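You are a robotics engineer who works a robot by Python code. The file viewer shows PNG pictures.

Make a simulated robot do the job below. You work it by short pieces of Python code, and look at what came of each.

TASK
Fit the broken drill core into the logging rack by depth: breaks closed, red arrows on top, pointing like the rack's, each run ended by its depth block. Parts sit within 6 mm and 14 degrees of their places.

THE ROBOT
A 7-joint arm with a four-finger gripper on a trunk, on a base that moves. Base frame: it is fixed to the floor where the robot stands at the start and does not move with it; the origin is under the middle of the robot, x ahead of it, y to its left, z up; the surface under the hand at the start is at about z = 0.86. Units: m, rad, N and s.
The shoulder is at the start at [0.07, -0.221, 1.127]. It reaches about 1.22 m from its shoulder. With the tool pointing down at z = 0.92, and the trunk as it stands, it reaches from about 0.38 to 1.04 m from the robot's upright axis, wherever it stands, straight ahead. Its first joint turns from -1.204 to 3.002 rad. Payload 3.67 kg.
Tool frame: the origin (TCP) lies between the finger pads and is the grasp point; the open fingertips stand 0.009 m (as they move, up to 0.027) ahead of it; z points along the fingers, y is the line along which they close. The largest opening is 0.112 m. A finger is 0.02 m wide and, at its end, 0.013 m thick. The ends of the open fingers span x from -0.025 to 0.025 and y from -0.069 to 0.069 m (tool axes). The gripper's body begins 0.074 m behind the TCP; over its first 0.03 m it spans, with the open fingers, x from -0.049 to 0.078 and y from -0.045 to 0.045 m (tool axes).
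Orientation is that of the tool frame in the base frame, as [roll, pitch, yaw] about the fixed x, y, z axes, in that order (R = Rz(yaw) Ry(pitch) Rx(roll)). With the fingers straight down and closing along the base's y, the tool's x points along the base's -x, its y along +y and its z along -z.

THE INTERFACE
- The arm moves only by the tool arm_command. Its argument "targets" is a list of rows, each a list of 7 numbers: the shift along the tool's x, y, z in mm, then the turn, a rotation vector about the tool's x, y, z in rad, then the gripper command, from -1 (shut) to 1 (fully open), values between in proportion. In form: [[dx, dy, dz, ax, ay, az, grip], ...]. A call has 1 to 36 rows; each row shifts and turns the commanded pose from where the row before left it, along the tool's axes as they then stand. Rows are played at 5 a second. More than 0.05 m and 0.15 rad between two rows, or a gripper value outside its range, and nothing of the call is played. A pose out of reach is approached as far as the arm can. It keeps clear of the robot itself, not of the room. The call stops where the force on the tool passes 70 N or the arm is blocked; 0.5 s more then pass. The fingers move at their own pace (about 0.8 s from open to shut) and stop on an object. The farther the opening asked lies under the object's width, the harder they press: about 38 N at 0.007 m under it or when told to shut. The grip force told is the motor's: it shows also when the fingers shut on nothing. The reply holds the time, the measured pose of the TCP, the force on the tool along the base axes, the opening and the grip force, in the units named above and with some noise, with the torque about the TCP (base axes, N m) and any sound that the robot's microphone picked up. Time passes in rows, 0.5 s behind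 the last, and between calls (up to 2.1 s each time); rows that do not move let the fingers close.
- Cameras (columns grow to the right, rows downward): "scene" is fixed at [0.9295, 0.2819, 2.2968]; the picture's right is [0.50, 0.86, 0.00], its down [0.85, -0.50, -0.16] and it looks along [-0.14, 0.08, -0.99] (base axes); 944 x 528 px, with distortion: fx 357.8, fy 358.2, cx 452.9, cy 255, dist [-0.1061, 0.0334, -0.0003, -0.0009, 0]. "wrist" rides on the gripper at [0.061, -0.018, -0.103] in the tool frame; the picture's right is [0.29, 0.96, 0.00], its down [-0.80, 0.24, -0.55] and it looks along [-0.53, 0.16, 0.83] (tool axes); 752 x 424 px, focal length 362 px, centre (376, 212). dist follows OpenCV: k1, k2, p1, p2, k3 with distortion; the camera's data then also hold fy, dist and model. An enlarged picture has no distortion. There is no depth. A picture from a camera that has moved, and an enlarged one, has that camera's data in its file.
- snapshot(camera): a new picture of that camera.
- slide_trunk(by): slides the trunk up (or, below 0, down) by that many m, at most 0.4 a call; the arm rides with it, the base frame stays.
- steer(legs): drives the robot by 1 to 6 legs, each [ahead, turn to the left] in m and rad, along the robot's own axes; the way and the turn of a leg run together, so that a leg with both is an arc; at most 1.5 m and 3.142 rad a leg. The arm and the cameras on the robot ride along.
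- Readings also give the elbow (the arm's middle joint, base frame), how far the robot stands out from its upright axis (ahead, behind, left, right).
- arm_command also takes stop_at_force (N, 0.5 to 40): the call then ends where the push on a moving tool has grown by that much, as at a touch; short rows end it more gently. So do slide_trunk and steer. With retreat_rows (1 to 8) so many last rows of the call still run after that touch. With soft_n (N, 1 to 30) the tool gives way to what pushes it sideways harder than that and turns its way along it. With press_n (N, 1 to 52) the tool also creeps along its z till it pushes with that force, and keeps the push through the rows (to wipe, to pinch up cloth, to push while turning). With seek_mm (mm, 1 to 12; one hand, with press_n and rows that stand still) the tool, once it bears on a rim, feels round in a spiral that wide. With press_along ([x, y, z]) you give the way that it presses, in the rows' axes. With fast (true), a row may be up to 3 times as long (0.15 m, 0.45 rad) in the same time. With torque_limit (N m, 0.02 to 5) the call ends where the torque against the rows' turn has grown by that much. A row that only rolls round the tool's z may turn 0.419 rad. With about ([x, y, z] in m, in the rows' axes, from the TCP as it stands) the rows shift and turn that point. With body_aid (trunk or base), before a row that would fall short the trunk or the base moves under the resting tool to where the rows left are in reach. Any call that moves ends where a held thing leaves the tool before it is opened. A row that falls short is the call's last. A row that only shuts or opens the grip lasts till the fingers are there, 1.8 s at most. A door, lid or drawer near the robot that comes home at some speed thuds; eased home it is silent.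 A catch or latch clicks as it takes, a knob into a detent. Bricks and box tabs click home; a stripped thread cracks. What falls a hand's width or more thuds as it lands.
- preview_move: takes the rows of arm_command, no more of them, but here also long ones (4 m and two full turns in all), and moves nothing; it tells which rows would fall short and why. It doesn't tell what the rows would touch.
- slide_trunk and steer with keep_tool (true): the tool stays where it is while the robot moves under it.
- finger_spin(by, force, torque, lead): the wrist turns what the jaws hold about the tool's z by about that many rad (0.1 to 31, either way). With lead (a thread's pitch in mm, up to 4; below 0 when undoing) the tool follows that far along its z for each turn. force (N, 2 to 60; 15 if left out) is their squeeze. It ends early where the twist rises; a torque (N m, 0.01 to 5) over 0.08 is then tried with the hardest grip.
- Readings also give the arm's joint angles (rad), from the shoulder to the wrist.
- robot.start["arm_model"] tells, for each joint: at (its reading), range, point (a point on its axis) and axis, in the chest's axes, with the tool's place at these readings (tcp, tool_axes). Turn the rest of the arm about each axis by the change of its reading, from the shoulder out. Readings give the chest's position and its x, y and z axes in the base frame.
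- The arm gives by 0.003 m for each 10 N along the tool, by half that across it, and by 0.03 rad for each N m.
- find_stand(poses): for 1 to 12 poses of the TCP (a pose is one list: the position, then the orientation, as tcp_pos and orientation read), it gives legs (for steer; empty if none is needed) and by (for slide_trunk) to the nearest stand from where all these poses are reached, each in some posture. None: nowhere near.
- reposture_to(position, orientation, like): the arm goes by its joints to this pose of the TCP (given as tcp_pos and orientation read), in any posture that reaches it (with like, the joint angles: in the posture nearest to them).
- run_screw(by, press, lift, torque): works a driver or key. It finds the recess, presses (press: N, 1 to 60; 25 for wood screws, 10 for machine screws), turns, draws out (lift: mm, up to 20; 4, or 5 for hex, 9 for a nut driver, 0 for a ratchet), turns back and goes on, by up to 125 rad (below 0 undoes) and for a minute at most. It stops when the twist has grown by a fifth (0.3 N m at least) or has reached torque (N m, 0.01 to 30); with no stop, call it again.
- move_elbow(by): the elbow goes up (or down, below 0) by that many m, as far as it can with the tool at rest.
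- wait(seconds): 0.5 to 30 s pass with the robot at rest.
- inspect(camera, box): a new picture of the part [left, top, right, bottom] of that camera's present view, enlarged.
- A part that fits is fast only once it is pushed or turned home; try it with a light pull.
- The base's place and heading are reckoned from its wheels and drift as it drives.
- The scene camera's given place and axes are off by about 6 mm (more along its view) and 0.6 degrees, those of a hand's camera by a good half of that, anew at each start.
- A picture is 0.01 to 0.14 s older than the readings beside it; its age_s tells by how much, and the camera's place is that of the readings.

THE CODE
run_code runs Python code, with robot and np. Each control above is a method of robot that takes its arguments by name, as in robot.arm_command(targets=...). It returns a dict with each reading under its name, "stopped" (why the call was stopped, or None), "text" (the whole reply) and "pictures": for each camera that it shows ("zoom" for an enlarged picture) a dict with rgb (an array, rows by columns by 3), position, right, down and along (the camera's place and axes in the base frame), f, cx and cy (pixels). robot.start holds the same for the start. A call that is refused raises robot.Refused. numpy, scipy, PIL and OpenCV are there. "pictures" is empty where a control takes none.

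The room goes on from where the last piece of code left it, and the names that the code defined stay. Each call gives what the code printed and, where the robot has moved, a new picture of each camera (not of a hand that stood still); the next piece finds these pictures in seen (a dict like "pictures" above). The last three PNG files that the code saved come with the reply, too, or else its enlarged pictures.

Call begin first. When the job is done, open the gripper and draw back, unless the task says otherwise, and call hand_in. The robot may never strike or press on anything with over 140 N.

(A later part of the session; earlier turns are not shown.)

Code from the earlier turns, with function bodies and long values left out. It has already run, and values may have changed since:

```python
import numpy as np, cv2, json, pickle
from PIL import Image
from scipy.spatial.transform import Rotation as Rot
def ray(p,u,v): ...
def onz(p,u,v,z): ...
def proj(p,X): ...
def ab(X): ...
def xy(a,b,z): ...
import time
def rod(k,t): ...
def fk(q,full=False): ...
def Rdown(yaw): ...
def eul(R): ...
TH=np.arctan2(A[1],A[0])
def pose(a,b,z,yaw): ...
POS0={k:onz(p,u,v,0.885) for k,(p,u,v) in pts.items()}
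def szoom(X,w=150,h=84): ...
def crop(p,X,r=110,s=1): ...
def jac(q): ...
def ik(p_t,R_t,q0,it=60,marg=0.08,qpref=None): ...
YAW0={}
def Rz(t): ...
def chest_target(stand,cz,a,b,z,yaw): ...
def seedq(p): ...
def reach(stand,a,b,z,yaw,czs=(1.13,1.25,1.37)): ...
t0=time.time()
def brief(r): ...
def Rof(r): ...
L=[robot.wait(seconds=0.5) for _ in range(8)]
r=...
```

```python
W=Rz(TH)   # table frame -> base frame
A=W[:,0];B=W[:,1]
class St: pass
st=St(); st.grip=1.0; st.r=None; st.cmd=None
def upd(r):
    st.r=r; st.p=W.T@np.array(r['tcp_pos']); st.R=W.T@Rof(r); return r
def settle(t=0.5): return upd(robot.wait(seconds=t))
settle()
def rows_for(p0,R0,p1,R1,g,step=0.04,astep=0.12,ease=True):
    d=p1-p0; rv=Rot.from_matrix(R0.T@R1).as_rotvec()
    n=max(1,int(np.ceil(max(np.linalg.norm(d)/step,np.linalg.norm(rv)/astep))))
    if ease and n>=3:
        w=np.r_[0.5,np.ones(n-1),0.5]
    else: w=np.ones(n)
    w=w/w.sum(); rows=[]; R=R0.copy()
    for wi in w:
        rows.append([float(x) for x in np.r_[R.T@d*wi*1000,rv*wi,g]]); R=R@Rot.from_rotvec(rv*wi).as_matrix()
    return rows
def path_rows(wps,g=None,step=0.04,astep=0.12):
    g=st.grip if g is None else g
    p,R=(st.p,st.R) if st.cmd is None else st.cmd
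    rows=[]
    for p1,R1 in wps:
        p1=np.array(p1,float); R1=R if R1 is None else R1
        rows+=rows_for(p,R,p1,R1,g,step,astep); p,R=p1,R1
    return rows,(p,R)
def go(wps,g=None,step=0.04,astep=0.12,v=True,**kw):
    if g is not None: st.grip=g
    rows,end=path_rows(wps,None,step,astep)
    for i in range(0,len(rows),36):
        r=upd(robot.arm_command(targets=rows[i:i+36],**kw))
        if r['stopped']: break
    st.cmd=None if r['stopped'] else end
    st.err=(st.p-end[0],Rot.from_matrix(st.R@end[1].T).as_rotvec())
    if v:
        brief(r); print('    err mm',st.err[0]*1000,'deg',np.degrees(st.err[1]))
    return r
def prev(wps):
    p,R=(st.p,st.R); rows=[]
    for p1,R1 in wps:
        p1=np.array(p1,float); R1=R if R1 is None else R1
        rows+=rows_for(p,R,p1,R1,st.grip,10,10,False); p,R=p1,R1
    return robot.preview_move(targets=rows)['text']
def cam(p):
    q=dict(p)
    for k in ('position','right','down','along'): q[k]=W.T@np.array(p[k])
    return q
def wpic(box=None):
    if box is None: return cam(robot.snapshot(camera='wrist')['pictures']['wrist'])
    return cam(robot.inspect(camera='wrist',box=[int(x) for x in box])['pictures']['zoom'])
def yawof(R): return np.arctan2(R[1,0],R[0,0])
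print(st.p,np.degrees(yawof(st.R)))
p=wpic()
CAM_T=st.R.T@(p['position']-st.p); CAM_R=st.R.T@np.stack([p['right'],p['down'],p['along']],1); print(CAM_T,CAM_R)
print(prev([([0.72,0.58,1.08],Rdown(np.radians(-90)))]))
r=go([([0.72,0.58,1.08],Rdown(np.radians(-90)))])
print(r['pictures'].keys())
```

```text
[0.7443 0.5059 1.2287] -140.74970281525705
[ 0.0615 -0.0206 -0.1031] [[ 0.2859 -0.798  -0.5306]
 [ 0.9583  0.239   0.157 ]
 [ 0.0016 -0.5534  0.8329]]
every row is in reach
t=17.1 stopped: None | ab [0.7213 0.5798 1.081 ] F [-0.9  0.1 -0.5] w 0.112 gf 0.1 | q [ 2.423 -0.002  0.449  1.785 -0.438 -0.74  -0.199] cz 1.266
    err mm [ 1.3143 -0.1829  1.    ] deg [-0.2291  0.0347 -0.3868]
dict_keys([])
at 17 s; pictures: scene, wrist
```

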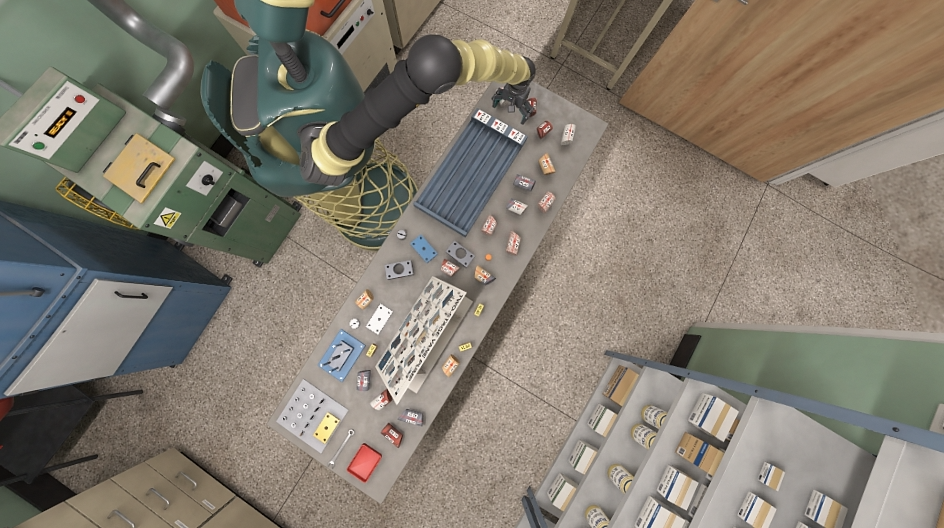

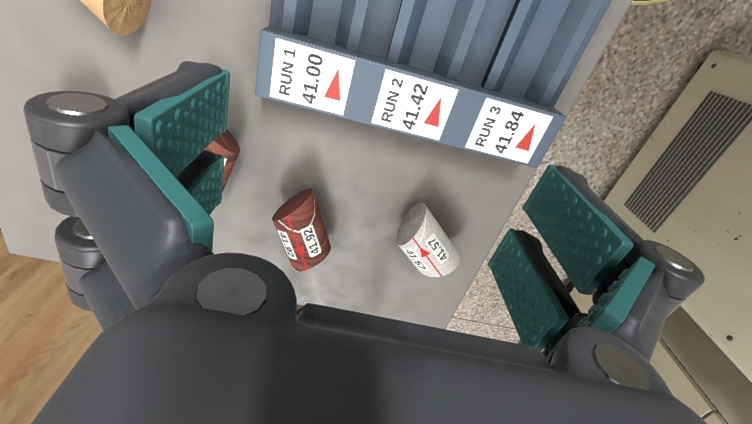

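```python
def Rt(yaw_deg,rx=0,ry=0): return Rdown(np.radians(yaw_deg))@Rot.from_rotvec(np.radians([rx,ry,0])).as_matrix()
def look_pose(X,R,dist,uv=(376,150)):
    d=R@CAM_R@np.array([(uv[0]-376)/362.4,(uv[1]-212)/362.4,1]); d/=np.linalg.norm(d)
    return np.array(X)-d*dist-R@CAM_T
HEAD=np.array([0.715,0.595,0.905])
CAL=[]
def grab():
    r=settle(1.0); p=wpic()
    return dict(p=st.p.copy(),R=st.R.copy(),pic=p,q=np.array(r['joint angles']),r=r)
views=[(Rt(-90),0.30),(Rt(-90,0,15),0.24),(Rt(-120,10,0),0.30),(Rt(-160,0,10),0.33),(Rt(160),0.33),(Rt(120,0,10),0.30),(Rt(90),0.28)]
wp=[(look_pose(HEAD,R,d),R) for R,d in views]
for p,R in wp: print(p)
print(prev(wp))
```

```text
[0.7288 0.54   1.0762]
[0.7219 0.5945 1.0256]
[0.6735 0.5554 1.076 ]
[0.6916 0.5682 1.1122]
[0.6465 0.6016 1.1036]
[0.6908 0.6093 1.0831]
[0.7035 0.6422 1.0579]
every row is in reach
at 17 s; pictures: scene, wrist
```

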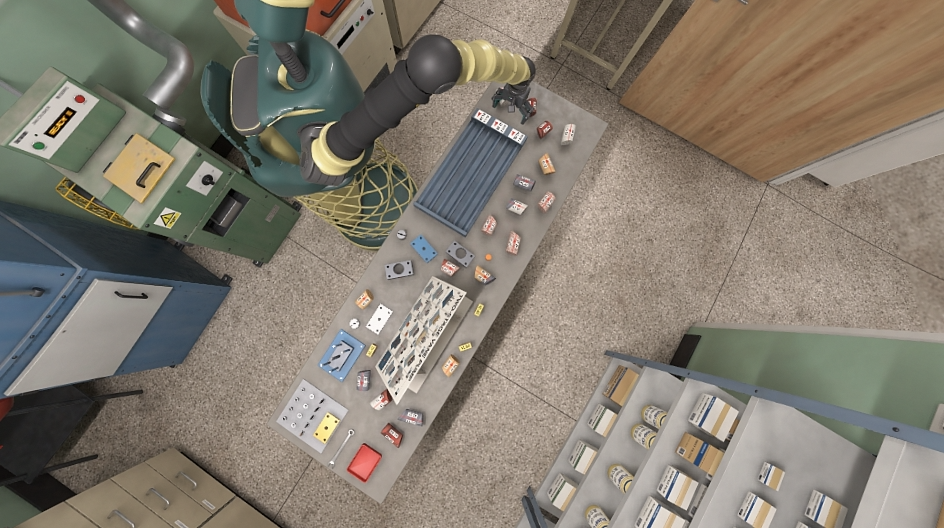

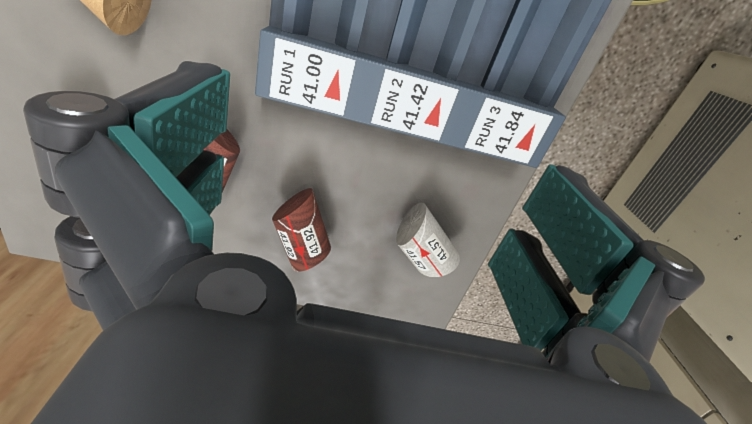

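```python
CAL=[]
for p,R in wp:
    r=go([(p,R)],v=False)
    if r['stopped']: print(r['text']); break
    g=grab(); g['zoom']=wpic([190,40,570,300]); CAL.append(g)
    pc=g['pic']; Rc=np.stack([pc['right'],pc['down'],pc['along']],1)
    print('err',(st.p-p)*1000,np.degrees(Rot.from_matrix(st.R@R.T).as_rotvec()),'camT',st.R.T@(pc['position']-st.p)*1000,np.degrees(Rot.from_matrix(st.R.T@Rc@CAM_R.T).as_rotvec()),g['q'],r['chest position'][2])
def mosaic(ims,cols,name,s=1):
    ims=[cv2.resize(i,None,fx=s,fy=s,interpolation=cv2.INTER_AREA) if s!=1 else i for i in ims]
    h=max(i.shape[0] for i in ims); w=max(i.shape[1] for i in ims)
    ims=[np.pad(i,((0,h-i.shape[0]),(0,w-i.shape[1]),(0,0))) for i in ims]
    while len(ims)%cols: ims.append(np.zeros_like(ims[0]))
    Image.fromarray(np.vstack([np.hstack(ims[i:i+cols]) for i in range(0,len(ims),cols)])).save(name)
mosaic([g['zoom']['rgb'] for g in CAL],2,'cal.png',0.8)
print({a:(b if a!='rgb' else b.shape) for a,b in CAL[0]['zoom'].items()},CAL[0]['pic']['position'])
```

```text
err [ 2.1881 -1.8087  3.2133] [ 0.0573 -0.0339  0.0716] camT [  61.2083  -17.6805 -100.8508] [-0.1129  0.0761 -0.1454] [ 2.456  0.044  0.414  1.868 -0.463 -0.696 -0.22 ] 1.2657
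err [-0.3565 -0.5298  0.7295] [-0.0114  0.0882 -0.1239] camT [  60.5274  -19.1128 -102.7589] [-0.0318 -0.0873 -0.1793] [ 2.288 -0.129  0.415  1.613 -0.426 -0.977 -0.195] 1.2656
err [ 2.2193  0.1983 -0.5778] [-0.059  -0.1022 -0.0086] camT [  63.6708  -20.2971 -102.5288] [-0.1707  0.0327 -0.1428] [ 2.555 -0.234  0.368  1.904 -0.325 -0.651  0.333] 1.2652
err [ 0.7967 -1.1089 -0.5765] [-0.021  -0.0401  0.0621] camT [  60.5955  -19.9276 -102.0387] [-0.138   0.0738 -0.1082] [ 2.51  -0.126  0.319  1.768  0.024 -0.873  0.654] 1.2653
err [ 1.4683 -1.2121  0.5834] [0.218  0.1646 0.0062] camT [  60.4153  -19.6925 -102.6106] [-0.0507 -0.0514 -0.0011] [ 2.522 -0.129  0.469  1.829 -0.257 -0.717  1.686] 1.2645
err [ 1.0102 -1.3343  0.4603] [-0.1209  0.0343 -0.3246] camT [  61.0531  -18.4172 -101.4764] [-0.1094 -0.0263 -0.1818] [ 2.477 -0.105  0.36   1.81   0.019 -0.59   2.063] 1.2648
err [ 1.2659 -1.082  -0.0001] [0.0571 0.1486 0.1524] camT [  60.8711  -18.4407 -102.3917] [-0.0848 -0.0905 -0.1548] [ 2.417 -0.265  0.297  1.662 -0.005 -0.719  2.651] 1.2668
{'position': array([0.7487, 0.4769, 1.1802]), 'right': array([-0.9572, -0.2896, -0.0001]), 'down': array([-0.2412,  0.7972,  0.5534]), 'along': array([-0.1601,  0.5297, -0.8329]), 'f': 591.0, 'cx': 369.5, 'cy': 280.5, 'age_s': 0.024, 'rgb': (424, 752, 3)} [0.7487 0.4769 1.1802]
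at 36 s; pictures: scene, wrist, cal.png
```

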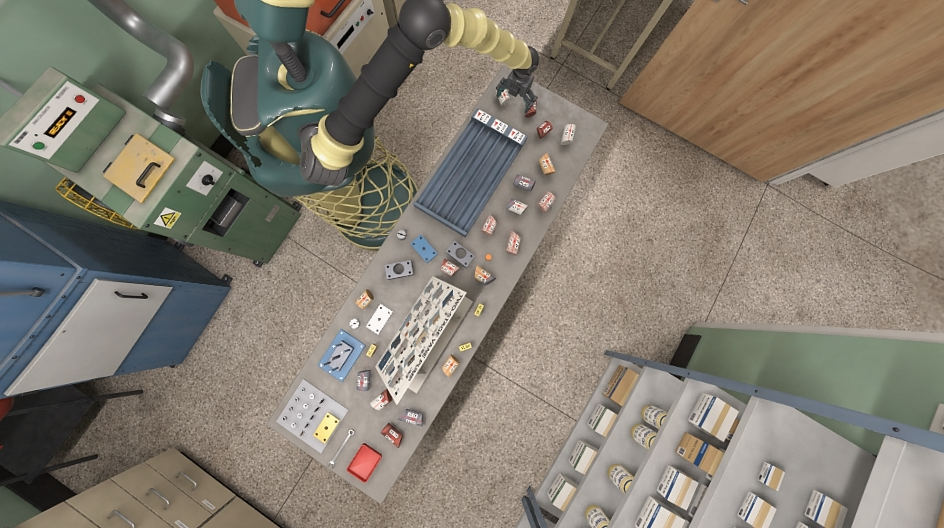

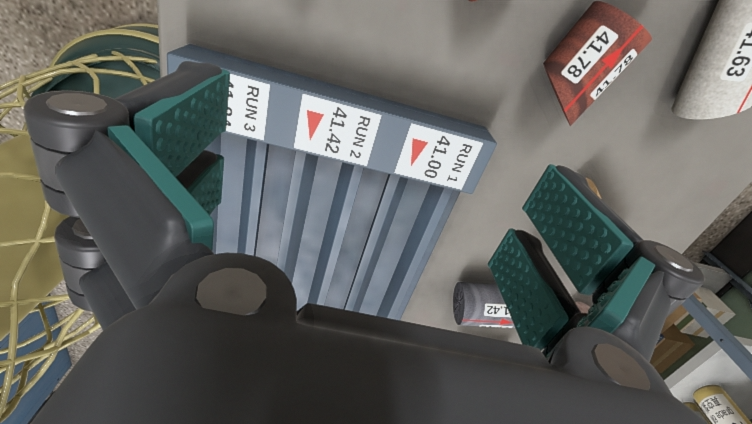

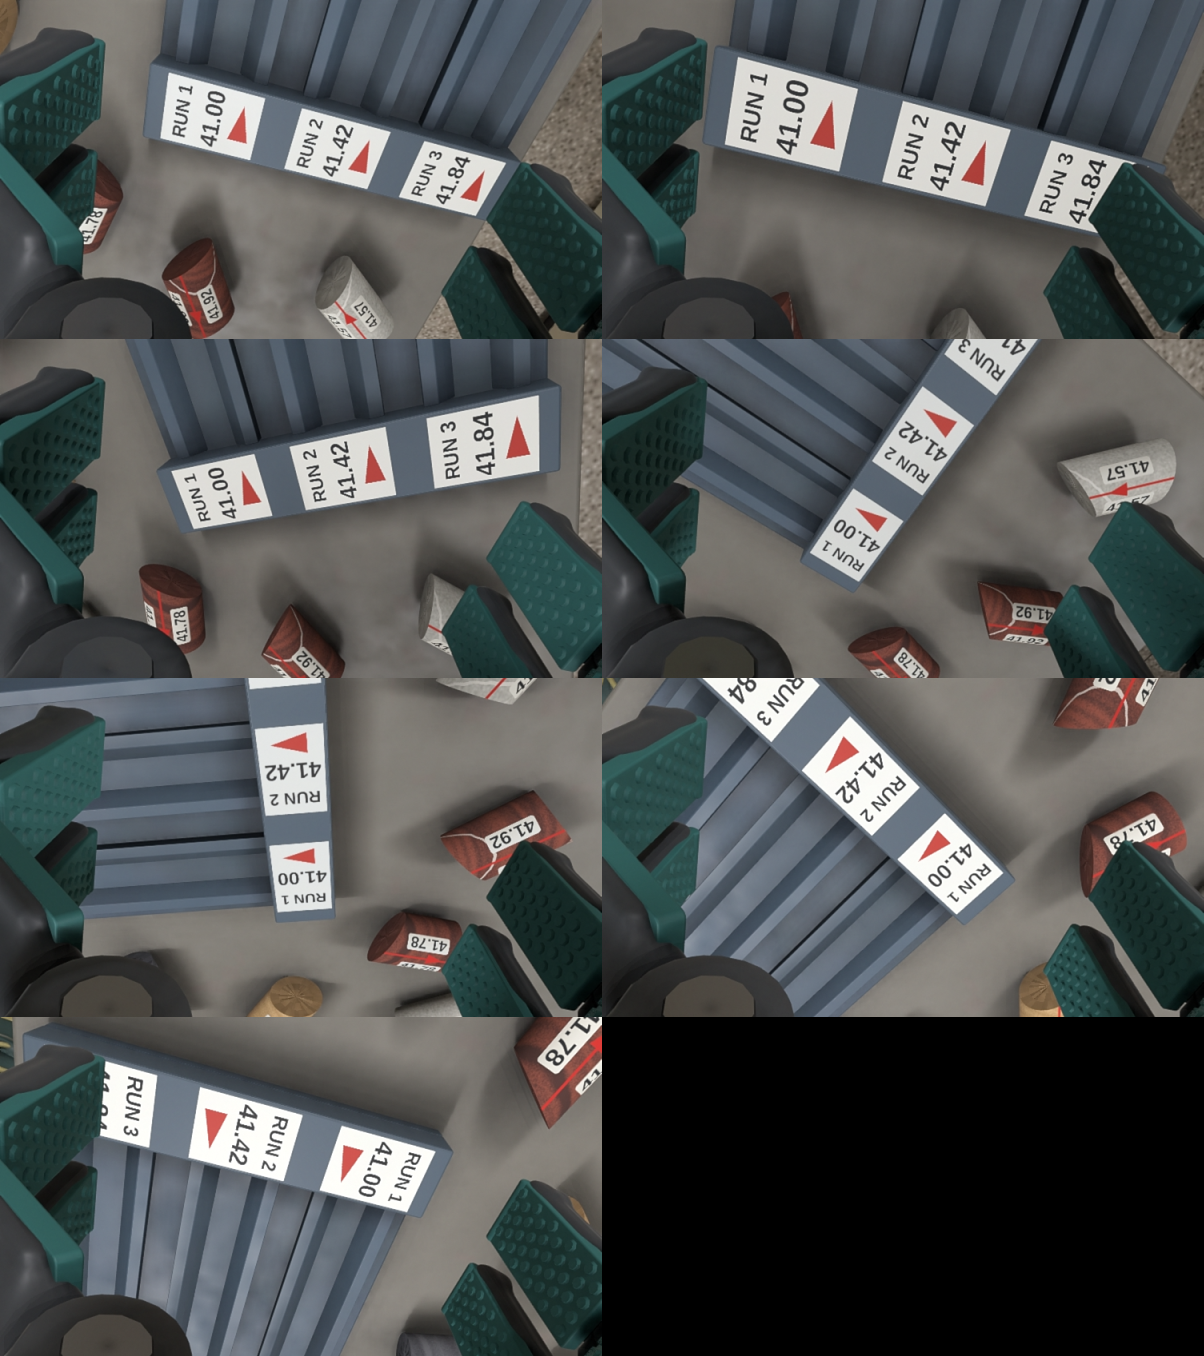

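```python
from scipy.optimize import least_squares
from scipy.ndimage import map_coordinates
def Rc_of(p): return Rot.from_matrix(np.stack([p['right'],p['down'],p['along']],1)).as_matrix()
for g,(p,R) in zip(CAL,wp):
    pc=g['pic']; print(R.T@(pc['position']-p)*1000,np.degrees(Rot.from_matrix(R.T@Rc_of(pc)@CAM_R.T).as_rotvec()))
def edge_refine(gray,a,b,half=4,n=25,lo=0.12,hi=0.88):
    a=np.array(a,float);b=np.array(b,float);d=(b-a)/np.linalg.norm(b-a);nn=np.array([-d[1],d[0]])
    s=np.arange(-half,half+.01,0.25);P=[]
    for t in np.linspace(lo,hi,n):
        c=a+(b-a)*t; xy_=c+s[:,None]*nn
        v=map_coordinates(gray,[xy_[:,1],xy_[:,0]],order=1,mode='nearest'); gr=np.abs(np.gradient(v)); i=gr.argmax()
        m=np.abs(s-s[i])<=1.5; w=gr[m]**2
        P.append(c+nn*(w@s[m]/w.sum()))
    P=np.array(P); c=P.mean(0); dd=np.linalg.svd(P-c)[2][0]; nn=np.array([-dd[1],dd[0]])
    return np.r_[nn,-nn@c],np.std((P-c)@nn)
def label_quads(p,minarea=800):
    im=p['rgb']; gray=im.astype(float).mean(2)
    mn=im.min(2); m=((mn>175)).astype(np.uint8)
    cs,_=cv2.findContours(m,cv2.RETR_EXTERNAL,cv2.CHAIN_APPROX_NONE); out=[]
    for c in cs:
        h=cv2.convexHull(c)
        if cv2.contourArea(h)<minarea: continue
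        ap=cv2.approxPolyDP(h,0.03*cv2.arcLength(h,True),True)[:,0].astype(float)
        if len(ap)!=4: continue
        if ap.min()<2 or ap[:,0].max()>im.shape[1]-3 or ap[:,1].max()>im.shape[0]-3: continue
        Ls=[edge_refine(gray,ap[i],ap[(i+1)%4],2.5) for i in range(4)]
        if max(l[1] for l in Ls)>0.5: continue
        C=[np.cross(Ls[i-1][0],Ls[i][0]) for i in range(4)]; out.append(np.array([c[:2]/c[2] for c in C]))
    return out
for g in CAL:
    g['quads']=label_quads(g['zoom'])
    for Q in g['quads']:
        X=np.array([onz(g['zoom'],*c,0.915) for c in Q]); print(X.mean(0),X.max(0)-X.min(0))
    print()
```

```text
[  63.0957  -19.8856 -104.0133] [-0.0789  0.0189 -0.217 ]
[  61.2399  -18.8642 -103.2992] [-0.149  -0.0761 -0.0823]
[  62.3897  -21.7713 -101.6865] [-0.0527  0.0343 -0.1343]
[  60.1668  -21.2229 -101.5179] [-0.0942  0.0434 -0.1636]
[  58.208   -20.6021 -103.3834] [-0.1993  0.1778 -0.0071]
[  59.7592  -17.7941 -102.1348] [-0.0767 -0.1141  0.1534]
[  59.6382  -17.0708 -102.4999] [ 0.0636 -0.0331 -0.3073]
[0.6133 0.5847 0.915 ] [0.0559 0.0418 0.    ]
[0.6899 0.5866 0.915 ] [0.0559 0.0418 0.    ]
[0.7666 0.5885 0.915 ] [0.056  0.0418 0.    ]

[0.6895 0.5936 0.915 ] [0.0552 0.0412 0.    ]
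[0.7652 0.5954 0.915 ] [0.0552 0.0412 0.    ]

[0.7602 0.589  0.915 ] [0.0562 0.0418 0.    ]
[0.6832 0.5872 0.915 ] [0.0561 0.0418 0.    ]
[0.6064 0.5853 0.915 ] [0.0559 0.0416 0.    ]

[0.7612 0.5924 0.915 ] [0.0567 0.0422 0.    ]
[0.6836 0.5906 0.915 ] [0.0566 0.0422 0.    ]

[0.757 0.597 0.915] [0.0566 0.042  0.    ]
[0.6795 0.5953 0.915 ] [0.0565 0.042  0.    ]

[0.7601 0.6002 0.915 ] [0.0561 0.0419 0.    ]
[0.6832 0.5984 0.915 ] [0.0561 0.0418 0.    ]

[0.7628 0.6048 0.915 ] [0.0556 0.0417 0.    ]
[0.6864 0.6028 0.915 ] [0.0557 0.0417 0.    ]
at 36 s; pictures: none, as the robot has not moved
```

```python
def corr(p,x):
    Rc=Rc_of(p); q=dict(p); q['position']=p['position']+Rc@x[:3]; Rn=Rc@Rot.from_rotvec(x[3:6]).as_matrix()
    q['right'],q['down'],q['along']=Rn.T
    if len(x)>6: q['f']=p['f']*(1+x[6])
    if len(x)>7: q['cx']=p['cx']+x[7]; q['cy']=p['cy']+x[8]
    return q
OBS=[]
for i,g in enumerate(CAL):
    for Q in g['quads']:
        X=np.array([onz(g['zoom'],*c,0.915) for c in Q]); m=X.mean(0); li=int(round((m[0]-0.61)/0.077))
        for c,x in zip(Q,X): OBS.append((i,li*4+(x[0]>m[0])*2+(x[1]>m[1]),c))
X0=np.array([[0.61+0.077*(j//4)+(-0.027 if (j%4)<2 else 0.027),0.594+(-0.02 if j%2==0 else 0.02),0.91] for j in range(12)])
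def solve(n,src):
    def res(v):
        x=v[:n];X=v[n:].reshape(-1,3); cs=[corr(s,x) for s in src]
        return np.concatenate([proj(cs[i],X[j])-c for i,j,c in OBS])
    s=least_squares(res,np.r_[np.zeros(n),X0.ravel()],x_scale='jac')
    print('rms',np.sqrt(np.mean(s.fun**2)),'t mm',s.x[:3]*1000,'rot deg',np.degrees(s.x[3:6]),s.x[6:n]); return s
src=[g['zoom'] for g in CAL]
s6=solve(6,src); print(s6.x[6:].reshape(-1,3))
s9=solve(9,src); print(s9.x[9:].reshape(-1,3))
def frompose(z,p,R):
    q=dict(z); q['position']=p+R@CAM_T; q['right'],q['down'],q['along']=(R@CAM_R).T; return q
solve(6,[frompose(g['zoom'],g['p'],g['R']) for g in CAL]);
solve(6,[frompose(g['zoom'],*w_) for g,w_ in zip(CAL,wp)]);
```

```text
rms 0.9898224189711476 t mm [ -2.659   -3.5119 -16.0504] rot deg [-1.1941  0.5488 -0.3735] []
[[0.5684 0.5664 0.8978]
 [0.5668 0.6116 0.8985]
 [0.6299 0.5688 0.8971]
 [0.6282 0.6141 0.8978]
 [0.6541 0.571  0.8955]
 [0.6525 0.6167 0.8959]
 [0.7162 0.573  0.8956]
 [0.7146 0.6188 0.8957]
 [0.7407 0.5738 0.8957]
 [0.7392 0.6196 0.8957]
 [0.8027 0.5758 0.8964]
 [0.8014 0.6216 0.896 ]]
rms 0.9555127987167631 t mm [ -2.0704  -2.2174 -15.0914] rot deg [ 2.1263 -0.2205 -0.5253] [ -0.1136  -6.8273 -40.7014]
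[[0.5528 0.5615 0.9027]
 [0.5515 0.6109 0.9051]
 [0.619  0.5653 0.8976]
 [0.6172 0.6159 0.8997]
 [0.6454 0.5679 0.8945]
 [0.6436 0.62   0.8949]
 [0.7161 0.5701 0.8947]
 [0.7143 0.6224 0.895 ]
 [0.7441 0.571  0.8948]
 [0.7422 0.6234 0.8952]
 [0.8148 0.5732 0.8959]
 [0.813  0.6256 0.896 ]]
rms 0.9019648243737682 t mm [ -2.4477   2.1002 -18.7201] rot deg [-0.5467  1.1864 -1.6459] []
rms 0.6314276558026005 t mm [ 3.2297  2.4867 -5.2559] rot deg [ 0.0052 -0.0542 -0.7608] []
at 36 s; pictures: none, as the robot has not moved
```

```python
views2=[(Rt(90,0,30),0.24),(Rt(90,0,-20),0.36),(Rt(100,25,10),0.30),(Rt(110,-25,10),0.30),(Rt(170,0,20),0.45),(Rt(-150,0,35),0.30),(Rt(-90,-25,10),0.30),(Rt(-90,25,10),0.30),(Rt(-90,0,-20),0.36),(Rt(-90,0,33),0.22)]
HEAD=np.array([0.69,0.594,0.905])
wp2=[(look_pose(HEAD,R,d,(376,150)),R) for R,d in views2]
for p,R in wp2: print(p,p+R@CAM_T)
print(prev(wp2))
```

```text
[0.6831 0.5633 1.0216] [0.6625 0.565  1.1417]
[0.6694 0.7449 1.0906] [0.6488 0.838  1.1665]
[0.7463 0.6292 1.0727] [0.7655 0.6757 1.1836]
[0.5998 0.5888 1.0611] [0.5244 0.6081 1.1547]
[0.6836 0.5637 1.2335] [0.6579 0.5474 1.3514]
[0.7429 0.6086 1.0768] [0.7608 0.5952 1.1965]
[0.7765 0.5681 1.0611] [0.8408 0.5241 1.1547]
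[0.6285 0.5691 1.0727] [0.6015 0.5266 1.1836]
[0.7106 0.4431 1.0906] [0.7312 0.35   1.1665]
[0.6946 0.6273 1.0003] [0.7152 0.6319 1.1202]
would fall short: row 4, 5 (row 4: the arm would meet the robot's body; short by 0.034 m and 0.192 rad; another posture of the arm reaches the last pose; with body_aid the robot looks for a place from which the rows are in reach)
at 36 s; pictures: scene, wrist
```

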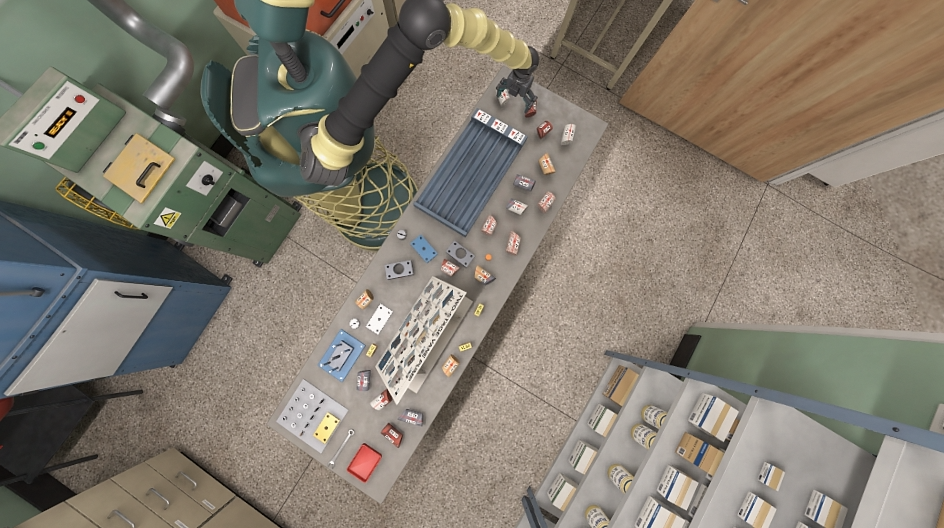

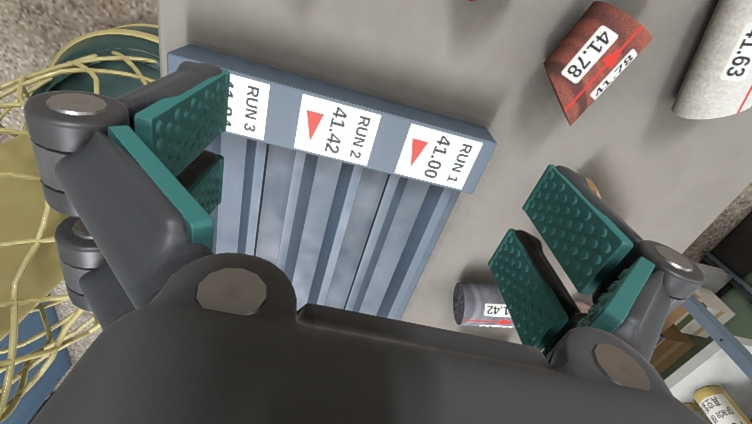

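```python
views2=[(Rt(90,0,30),0.24),(Rt(90,0,-20),0.36),(Rt(100,25,10),0.30),(Rt(170,0,10),0.42),(Rt(-150,0,35),0.30),(Rt(-90,-25,10),0.30),(Rt(-90,15,10),0.30),(Rt(-90,0,-20),0.36),(Rt(-90,0,33),0.22)]
wp2=[(look_pose(HEAD,R,d,(376,150)),R) for R,d in views2]
for g,w_ in zip(CAL,wp): g['cmd']=w_
for p,R in wp2:
    t=prev([(p,R)])
    if not t.startswith('every'): print('skip',t); continue
    r=go([(p,R)],v=False)
    if r['stopped']: print(r['text']); break
    g=grab(); g['zoom']=wpic([190,40,570,300]); g['cmd']=(p,R); CAL.append(g)
    g['quads']=label_quads(g['zoom'])
    print('err',(st.p-p)*1000,np.degrees(Rot.from_matrix(st.R@R.T).as_rotvec()),g['q'],len(g['quads']))
```

```text
err [ 1.5328 -1.2954 -1.0975] [-0.1492 -0.2279 -0.2655] [ 2.403  0.096  0.391  2.107 -0.031  0.054  2.457] 2
err [ 1.5805  0.5853 -0.4255] [ 0.2904  0.0855 -0.1652] [ 1.972 -0.089  0.951  1.154  2.281  1.55   0.091] 3
err [3.3419 1.3676 0.0268] [-0.0325 -0.1785 -0.198 ] [ 1.866  0.447  1.133  1.51   2.346  1.194 -0.253] 3
err [ 0.8906 -0.8786  0.6131] [-0.0838  0.0421 -0.1801] [ 2.028  0.471  1.311  1.833  2.105  1.34  -1.026] 2
err [ 1.1787 -0.1248 -1.1849] [ 0.1421  0.091  -0.0924] [ 1.681  0.368  1.374  1.323  2.253  1.724 -2.035] 2
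err [ 2.2881 -1.4784 -0.4905] [-0.1706 -0.0657 -0.1433] [ 1.484  0.51   1.7    1.468  1.941  1.784 -3.007] 3
err [ 2.1554 -0.7746  0.9258] [-0.0289 -0.0637  0.0257] [ 1.778  0.363  1.401  1.868  1.609  1.717 -2.553] 3
err [ 1.7202 -0.1709  0.3745] [-0.1753 -0.3553  0.0003] [ 1.695  0.913  1.518  2.224  1.506  1.25  -2.697] 1
err [-0.018  -1.1262 -0.1632] [ 0.0549 -0.0196 -0.0302] [ 1.689  0.152  1.241  1.363  1.913  1.847 -2.861] 1
at 67 s; pictures: scene, wrist, 127_zoom.png, 132_zoom.png, 137_zoom.png
```

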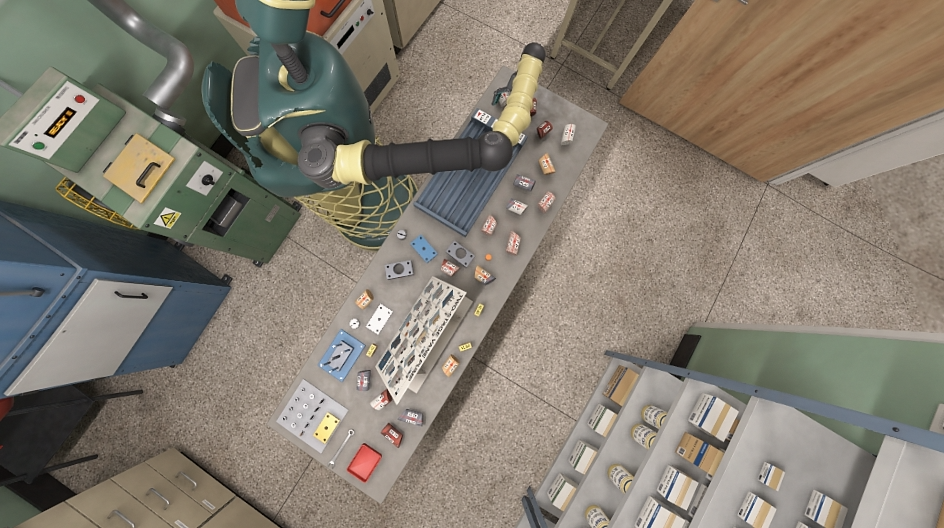

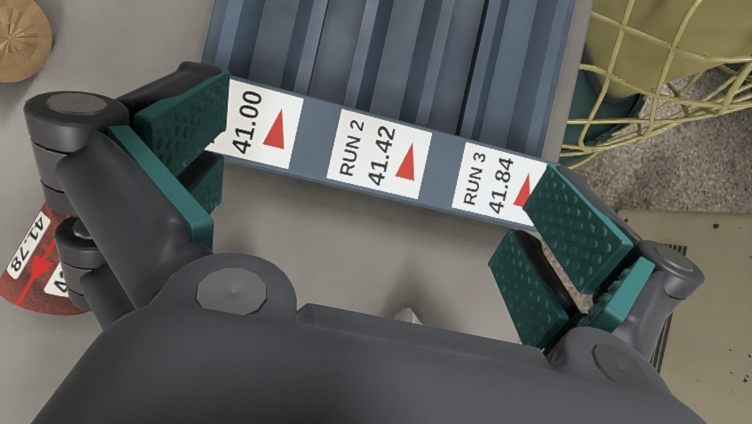

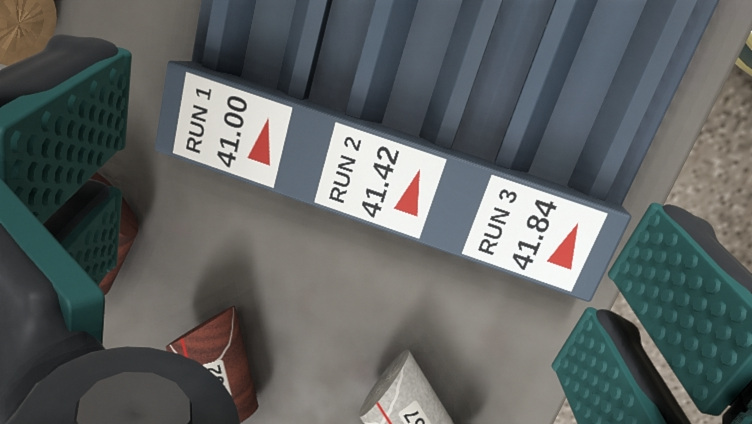

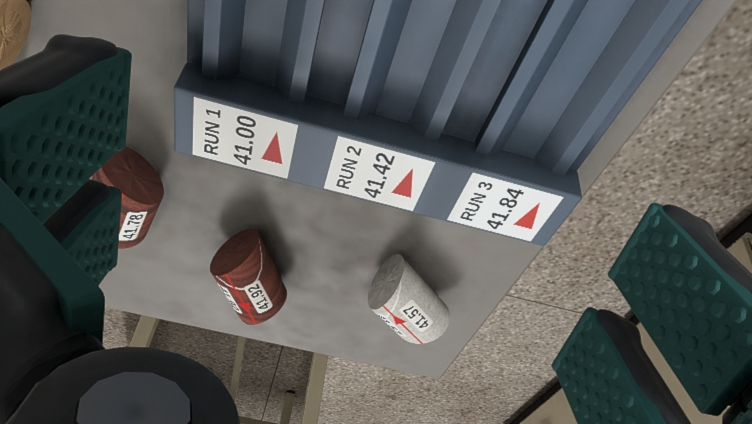

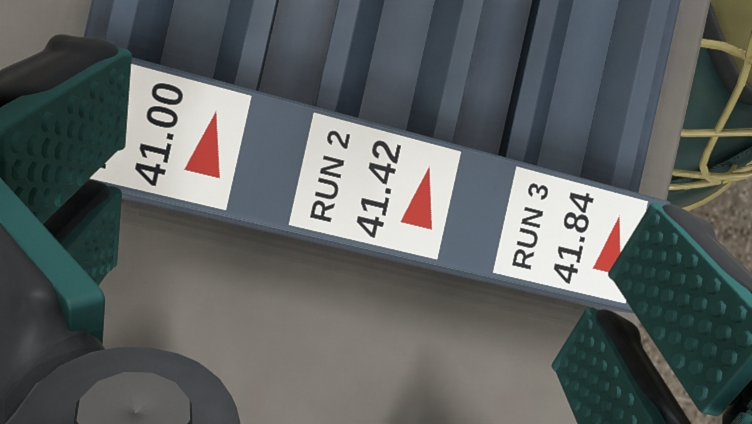

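```python
print(st.r['elbow'])
OBS=[]
for i,g in enumerate(CAL):
    for Q in g['quads']:
        X=np.array([onz(g['zoom'],*c,0.90) for c in Q]); m=X.mean(0); li=int(round((m[0]-0.605)/0.083))
        sz=X.max(0)-X.min(0)
        if not(0.05<sz[0]<0.07 and 0.038<sz[1]<0.055): print('bad',i,m,sz); continue
        for c,x in zip(Q,X): OBS.append((i,li*4+(x[0]>m[0])*2+(x[1]>m[1]),c))
def labelpts(v):
    a0,b0,z0,yaw,pitch,w,h=v
    return np.array([Rz(yaw)@np.array([pitch*(j//4-1)+(-w/2 if (j%4)<2 else w/2),(-h/2 if j%2==0 else h/2),0]) for j in range(12)])+[a0,b0,z0]
CAM_T0=np.array([0.061,-0.0185,-0.1025])
def solve2(poses,sp=0.0007,sr=0.0015,n=6,show=True):
    N=len(poses)
    def res(v):
        x=v[:n];X=labelpts(v[n:n+7]);E=v[n+7:].reshape(N,6); cs=[]
        for g,(p,R),e in zip(CAL,poses,E):
            q=dict(g['zoom']); R2=Rot.from_rotvec(e[3:]).as_matrix()@R
            q['position']=p+e[:3]+R2@CAM_T0; q['right'],q['down'],q['along']=(R2@CAM_R).T
            cs.append(corr(q,x))
        return np.concatenate([(proj(cs[i],X[j])-c)/0.25 for i,j,c in OBS]+[(E[:,:3]/sp).ravel(),(E[:,3:]/sr).ravel(),x[:3]/0.005,x[3:6]/0.008])
    s=least_squares(res,np.r_[np.zeros(n),0.685,0.594,0.9,0.02,0.083,0.06,0.044,np.zeros(N*6)],x_scale='jac')
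    E=s.x[n+7:].reshape(N,6); sd=np.sqrt(np.diag(np.linalg.inv(s.jac.T@s.jac)))
    print('cost %.1f'%s.cost,'px rms %.3f'%(0.25*np.sqrt(np.mean(s.fun[:2*len(OBS)]**2))),'t',s.x[:3]*1000,'+-',sd[:3]*1000,'rot',np.degrees(s.x[3:6]),s.x[6:n],'\n lab',s.x[n:n+7],'\n E std',E.std(0)*1000)
    return s
def pose_from_cam(p):
    R=Rc_of(p)@CAM_R.T; return p['position']-R@CAM_T0,R
for nm,ps in dict(cmd=[g['cmd'] for g in CAL],tcp=[(g['p'],g['R']) for g in CAL],cam=[pose_from_cam(g['zoom']) for g in CAL]).items():
    print(nm); s=solve2(ps)
print(solve2([g['cmd'] for g in CAL],n=9).x[6:9])
```

```text
[0.5612, 0.6256, 1.3101]
cmd
cost 41.3 px rms 0.080 t [-1.4013  2.9664 -8.9273] +- [0.3907 0.4727 1.363 ] rot [0.0263 0.3012 0.0965] [] 
 lab [0.6836 0.5965 0.8988 0.023  0.0841 0.0603 0.0443] 
 E std [0.5281 0.3513 0.5835 0.6066 0.9552 1.4784]
tcp
cost 31.6 px rms 0.063 t [-1.4168  2.487  -8.3326] +- [0.3922 0.4734 1.3643] rot [-0.0069  0.2659  0.1908] [] 
 lab [0.6851 0.5958 0.8973 0.0201 0.0844 0.0605 0.0445] 
 E std [0.6675 0.5895 0.5198 0.475  0.5438 0.6224]
cam
cost 29.4 px rms 0.059 t [-1.199   2.0639 -4.7115] +- [0.39   0.4722 1.3613] rot [0.0201 0.0287 0.3842] [] 
 lab [0.6853 0.5952 0.8972 0.0175 0.0834 0.0598 0.0439] 
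 E std [0.3913 0.8523 0.4493 0.6262 0.4031 0.4325]
cost 40.6 px rms 0.077 t [-1.5987  2.9513 -8.9752] +- [0.4444 0.4825 1.3741] rot [-0.026   0.2757  0.0906] [ 0.0026 -0.6497  0.7725] 
 lab [0.6837 0.5965 0.8989 0.0232 0.0839 0.0602 0.0442] 
 E std [0.5389 0.3552 0.5787 0.6034 0.937  1.4913]
[ 0.0026 -0.6497  0.7725]
at 67 s; pictures: none, as the robot has not moved
```

```python
def avgpose(L,w=None):
    return np.average([l[0] for l in L],0,w),Rot.from_matrix([l[1] for l in L]).mean(w).as_matrix()
off=np.mean([g['p']-g['cmd'][0] for g in CAL],0); print(off)
for g in CAL: print((g['p']-g['cmd'][0]-off)*1000,(pose_from_cam(g['zoom'])[0]-g['cmd'][0]-off)*1000)
ps=[avgpose([(g['cmd'][0]+off,g['cmd'][1]),(g['p'],g['R']),pose_from_cam(g['zoom'])],[0.5,1,1]) for g in CAL]
s=solve2(ps)
_lp=labelpts
def labelpts(v): v=np.array(v); v[5]=0.060+0.1*(v[5]-0.06)*0.01; v[6]=0.044+0.001*(v[6]-0.044); return _lp(v)
s=solve2(ps,sp=0.0005,sr=0.001); XC=s.x[:6].copy(); LAB=s.x[6:13].copy()
print(np.round(s.x[13:].reshape(-1,6)*1000,2))
s_=solve2([pose_from_cam(g['zoom']) for g in CAL],sp=0.0005,sr=0.001)
```

```text
[ 0.0015 -0.0007  0.0002]
[ 0.7343 -1.1354  3.0626] [-0.4463 -1.5301  1.3748]
[-1.8104  0.1435  0.5788] [-1.4498  0.7863  0.7875]
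[ 0.7654  0.8717 -0.7285] [ 0.5041 -2.1867 -0.4387]
[-0.6572 -0.4356 -0.7272] [-0.1565 -1.3813 -1.248 ]
[ 0.0144 -0.5388  0.4328] [ 0.2733 -1.7983  0.6155]
[-0.4437 -0.661   0.3096] [-0.1445 -0.2238 -0.6185]
[-0.188  -0.4086 -0.1508] [ 0.1945 -0.6447 -0.1297]
[ 0.0789 -0.622  -1.2482] [0.9181 0.4865 0.4018]
[ 0.1266  1.2587 -0.5761] [ 1.091   0.553  -2.5775]
[ 1.888   2.041  -0.1238] [0.981  0.3685 0.6205]
[-0.5633 -0.2053  0.4625] [ 0.2315  0.4194 -0.7578]
[-0.2752  0.5486 -1.3356] [ 0.217   1.7937 -0.2706]
[ 0.8342 -0.8051 -0.6411] [ 0.4975 -2.1892 -0.4579]
[ 0.7016 -0.1013  0.7751] [-1.2495 -1.5239  0.3347]
[0.2663 0.5024 0.2239] [-0.2632 -0.1479 -2.009 ]
[-1.4719 -0.4529 -0.3139] [-0.524  -1.1402  0.2706]
cost 17.4 px rms 0.060 t [-1.3258  2.4124 -7.0002] +- [0.391  0.4728 1.3628] rot [0.0105 0.178  0.2495] [] 
 lab [0.6852 0.5956 0.8976 0.0197 0.084  0.0602 0.0442] 
 E std [0.3578 0.4314 0.2817 0.35   0.4273 0.2755]
cost 24.7 px rms 0.064 t [-1.3839  2.4383 -7.3066] +- [0.3312 0.3733 1.0617] rot [-0.0016  0.1924  0.2314] [] 
 lab [0.6852 0.5956 0.8977 0.02   0.084  0.3018 0.2875] 
 E std [0.3433 0.4329 0.2626 0.2776 0.3199 0.2306]
[[-0.61 -0.12 -0.24 -0.16  0.26  0.08]
 [ 0.07 -1.21  0.24 -0.6  -0.13  0.1 ]
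 [-0.29 -0.1  -0.28  0.02  0.27  0.39]
 [-0.12  0.43  0.12  0.37  0.08  0.18]
 [-0.15 -0.02  0.07 -0.    0.07 -0.01]
 [ 0.54  0.38  0.03  0.28 -0.38  0.05]
 [-0.14  0.16 -0.32  0.12  0.21  0.13]
 [-0.32  0.24 -0.43  0.03  0.47  0.15]
 [-0.23 -0.21  0.32  0.2   0.32  0.  ]
 [-0.03 -0.32 -0.25 -0.22 -0.7  -0.71]
 [ 0.39 -0.14  0.06 -0.15 -0.51  0.02]
 [ 0.06 -0.56  0.36 -0.41 -0.02 -0.14]
 [ 0.47  0.55  0.53  0.41 -0.31 -0.16]
 [-0.38  0.42 -0.01  0.33  0.13  0.21]
 [ 0.15  0.11 -0.18 -0.18 -0.19  0.04]
 [ 0.6   0.39 -0.03  0.16 -0.31 -0.14]]
cost 48.9 px rms 0.065 t [-1.19    2.0307 -4.9977] +- [0.3305 0.3727 1.0601] rot [0.0004 0.022  0.4093] [] 
 lab [ 0.6853  0.5952  0.8973  0.0171  0.0835 -0.0837  0.0136] 
 E std [0.3835 0.8579 0.4233 0.5563 0.3478 0.3319]
at 67 s; pictures: none, as the robot has not moved
```

```python
labelpts=_lp; LAB[5]=0.0602; LAB[6]=0.0442
r=go([([0.72,0.55,1.2],Rt(-120,0,10))])
def repost(p,R,like):
    r=upd(robot.reposture_to(position=[float(x) for x in W@np.array(p)],orientation=[float(x) for x in eul(W@R)],like=[float(x) for x in like])); st.cmd=None; brief(r); return r
r=repost([0.74,0.50,1.22],Rt(-140),[2.7,0.0,0.29,1.85,-0.13,-0.89,0.35])
print(r['text'])
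```

```text
t=68.9 stopped: None | ab [0.7229 0.5498 1.2015] F [0.5 0.2 0.5] w 0.112 gf 0.1 | q [ 1.937  0.501  1.395  1.703  2.018  1.655 -2.335] cz 1.262
    err mm [ 2.8638 -0.1895  1.5   ] deg [0.0499 0.1401 0.0228]
t=74.2 stopped: None | ab [0.74   0.4995 1.2205] F [-0.8  0.4 -0.2] w 0.112 gf 0.0 | q [ 2.724 -0.017  0.284  1.869 -0.127 -0.871  0.332] cz 1.263
time_s: 74.2
tcp_pos: [0.4206, 0.7875, 1.2205]
orientation: [3.142, 0.0, -1.954]
contact_force: [-0.8, 0.4, -0.2]
torque: [0.03, -0.03, 0.05]
width: 0.112
gripper_force: 0.0
joint angles: [2.724, -0.017, 0.284, 1.869, -0.127, -0.871, 0.332]
elbow: [0.3932, 0.3989, 1.7236]
trunk travel left (down, up): [-0.71, 0.13]
robot x, y, heading: [0.0862, 0.1907, 1.172]
stands out: [0.746, 0.28, 0.3, 0.3]
chest position: [0.0877, 0.1902, 1.2627]
chest axes: [[0.3898, 0.9209, 0.0001], [-0.9209, 0.3898, 0.0004], [0.0004, -0.0002, 1.0]]
at 74 s; pictures: scene, wrist
```

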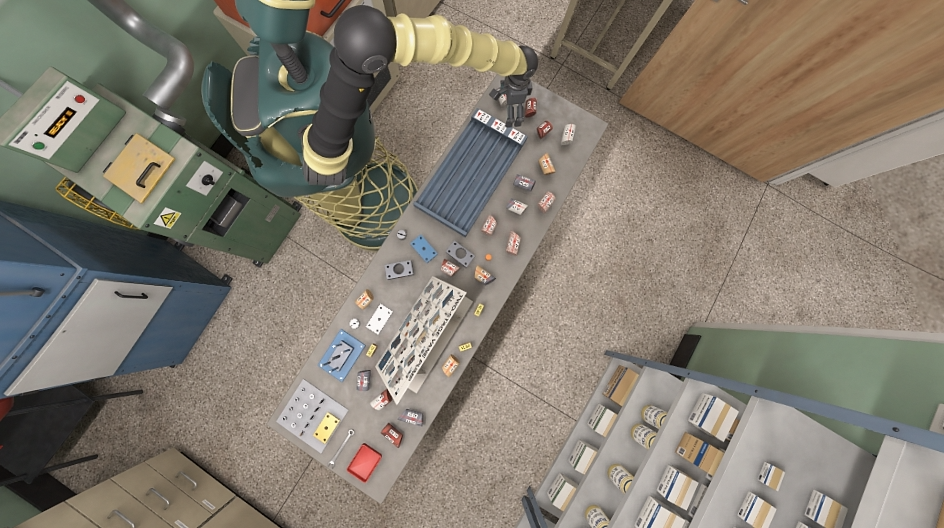

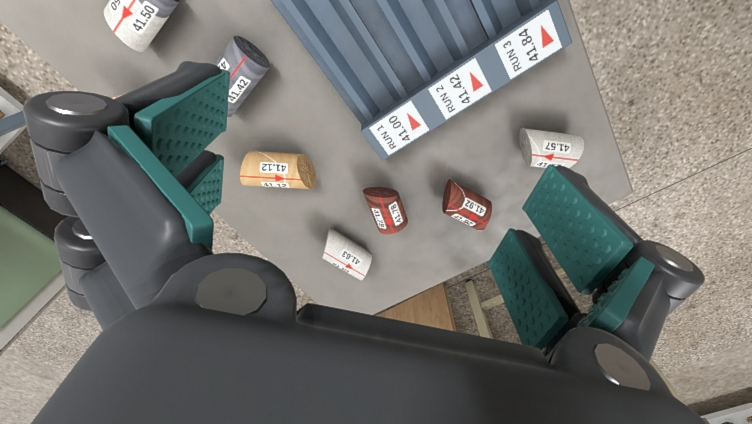

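```python
def fuse():
    # best estimate of the tool pose from readings (+ commanded pose in free air)
    raw=wpic(); L=[(st.p,st.R),pose_from_cam(raw)]
    st.meas=avgpose(L); return raw
def calcam(z,P):
    q=dict(z); q['position']=P[0]+P[1]@CAM_T0; q['right'],q['down'],q['along']=(P[1]@CAM_R).T
    q=corr(q,XC); q['tool']=(P[0].copy(),P[1].copy()); return q
def sync(gain=0.35,t=0.5):
    settle(t); raw=fuse()
    if st.cmd is None: st.cmd=st.meas; st.est=st.meas
    else:
        st.dev=st.meas[0]-st.cmd[0]
        st.est=avgpose([st.meas,st.cmd],[0.65,0.35])
        if np.linalg.norm(st.dev)>0.004: print('  !dev',st.dev*1000); st.est=st.meas
        else: st.cmd=avgpose([st.cmd,st.meas],[1-gain,gain])
    return calcam(raw,st.est)
def wz(box): return calcam(wpic(box),st.est)
def wzoom(full,X,w=200):
    u,v=proj(full,X); h=w*424/752
    u=min(max(u,w/2),752-w/2); v=min(max(v,h/2),424-h/2)
    return wz([u-w/2,v-h/2,u+w/2,v+h/2])
def save(p,name,pts=None,lines=None,s=1):
    im=p['rgb'].copy()
    if s!=1: im=cv2.resize(im,None,fx=s,fy=s,interpolation=cv2.INTER_CUBIC)
    for Ls in (lines or []):
        uv=(proj(p,np.array(Ls))+0.5)*s-0.5; cv2.polylines(im,[np.round(uv*16).astype(np.int32)],False,(0,255,0),1,cv2.LINE_AA,4)
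    for X in (pts if pts is not None else []):
        uv=(proj(p,X)+0.5)*s-0.5; cv2.circle(im,tuple(np.round(uv*16).astype(int)),32,(0,255,255),-1,cv2.LINE_AA,4)
    if name: Image.fromarray(im).save(name)
    return im
sync()
wps=[([0.77,0.47,1.0],Rt(-90,0,-10))]
print(prev(wps)); go(wps); f1=sync(); H1=wzoom(f1,[0.77,0.57,0.875],200); save(H1,'h1.png',s=1.6)
wps=[([0.775,0.12,1.02],Rt(-100,0,0))]
print(prev(wps)); 
wps=[([0.8,0.3,1.06],Rt(-180)),([0.78,0.17,1.0],Rt(90,0,0))]
print(prev(wps)); 
```

```text
every row is in reach
t=77.0 stopped: None | ab [0.7713 0.4693 0.9999] F [-0.3 -0.1 -0.9] w 0.112 gf 0.0 | q [ 2.402  0.166  0.284  2.011 -0.56  -0.356 -0.278] cz 1.263
    err mm [ 1.3446 -0.7011 -0.1   ] deg [ 0.0268  0.0334 -0.2089]
every row is in reach
every row is in reach
at 77 s; pictures: scene, wrist, h1.png
```

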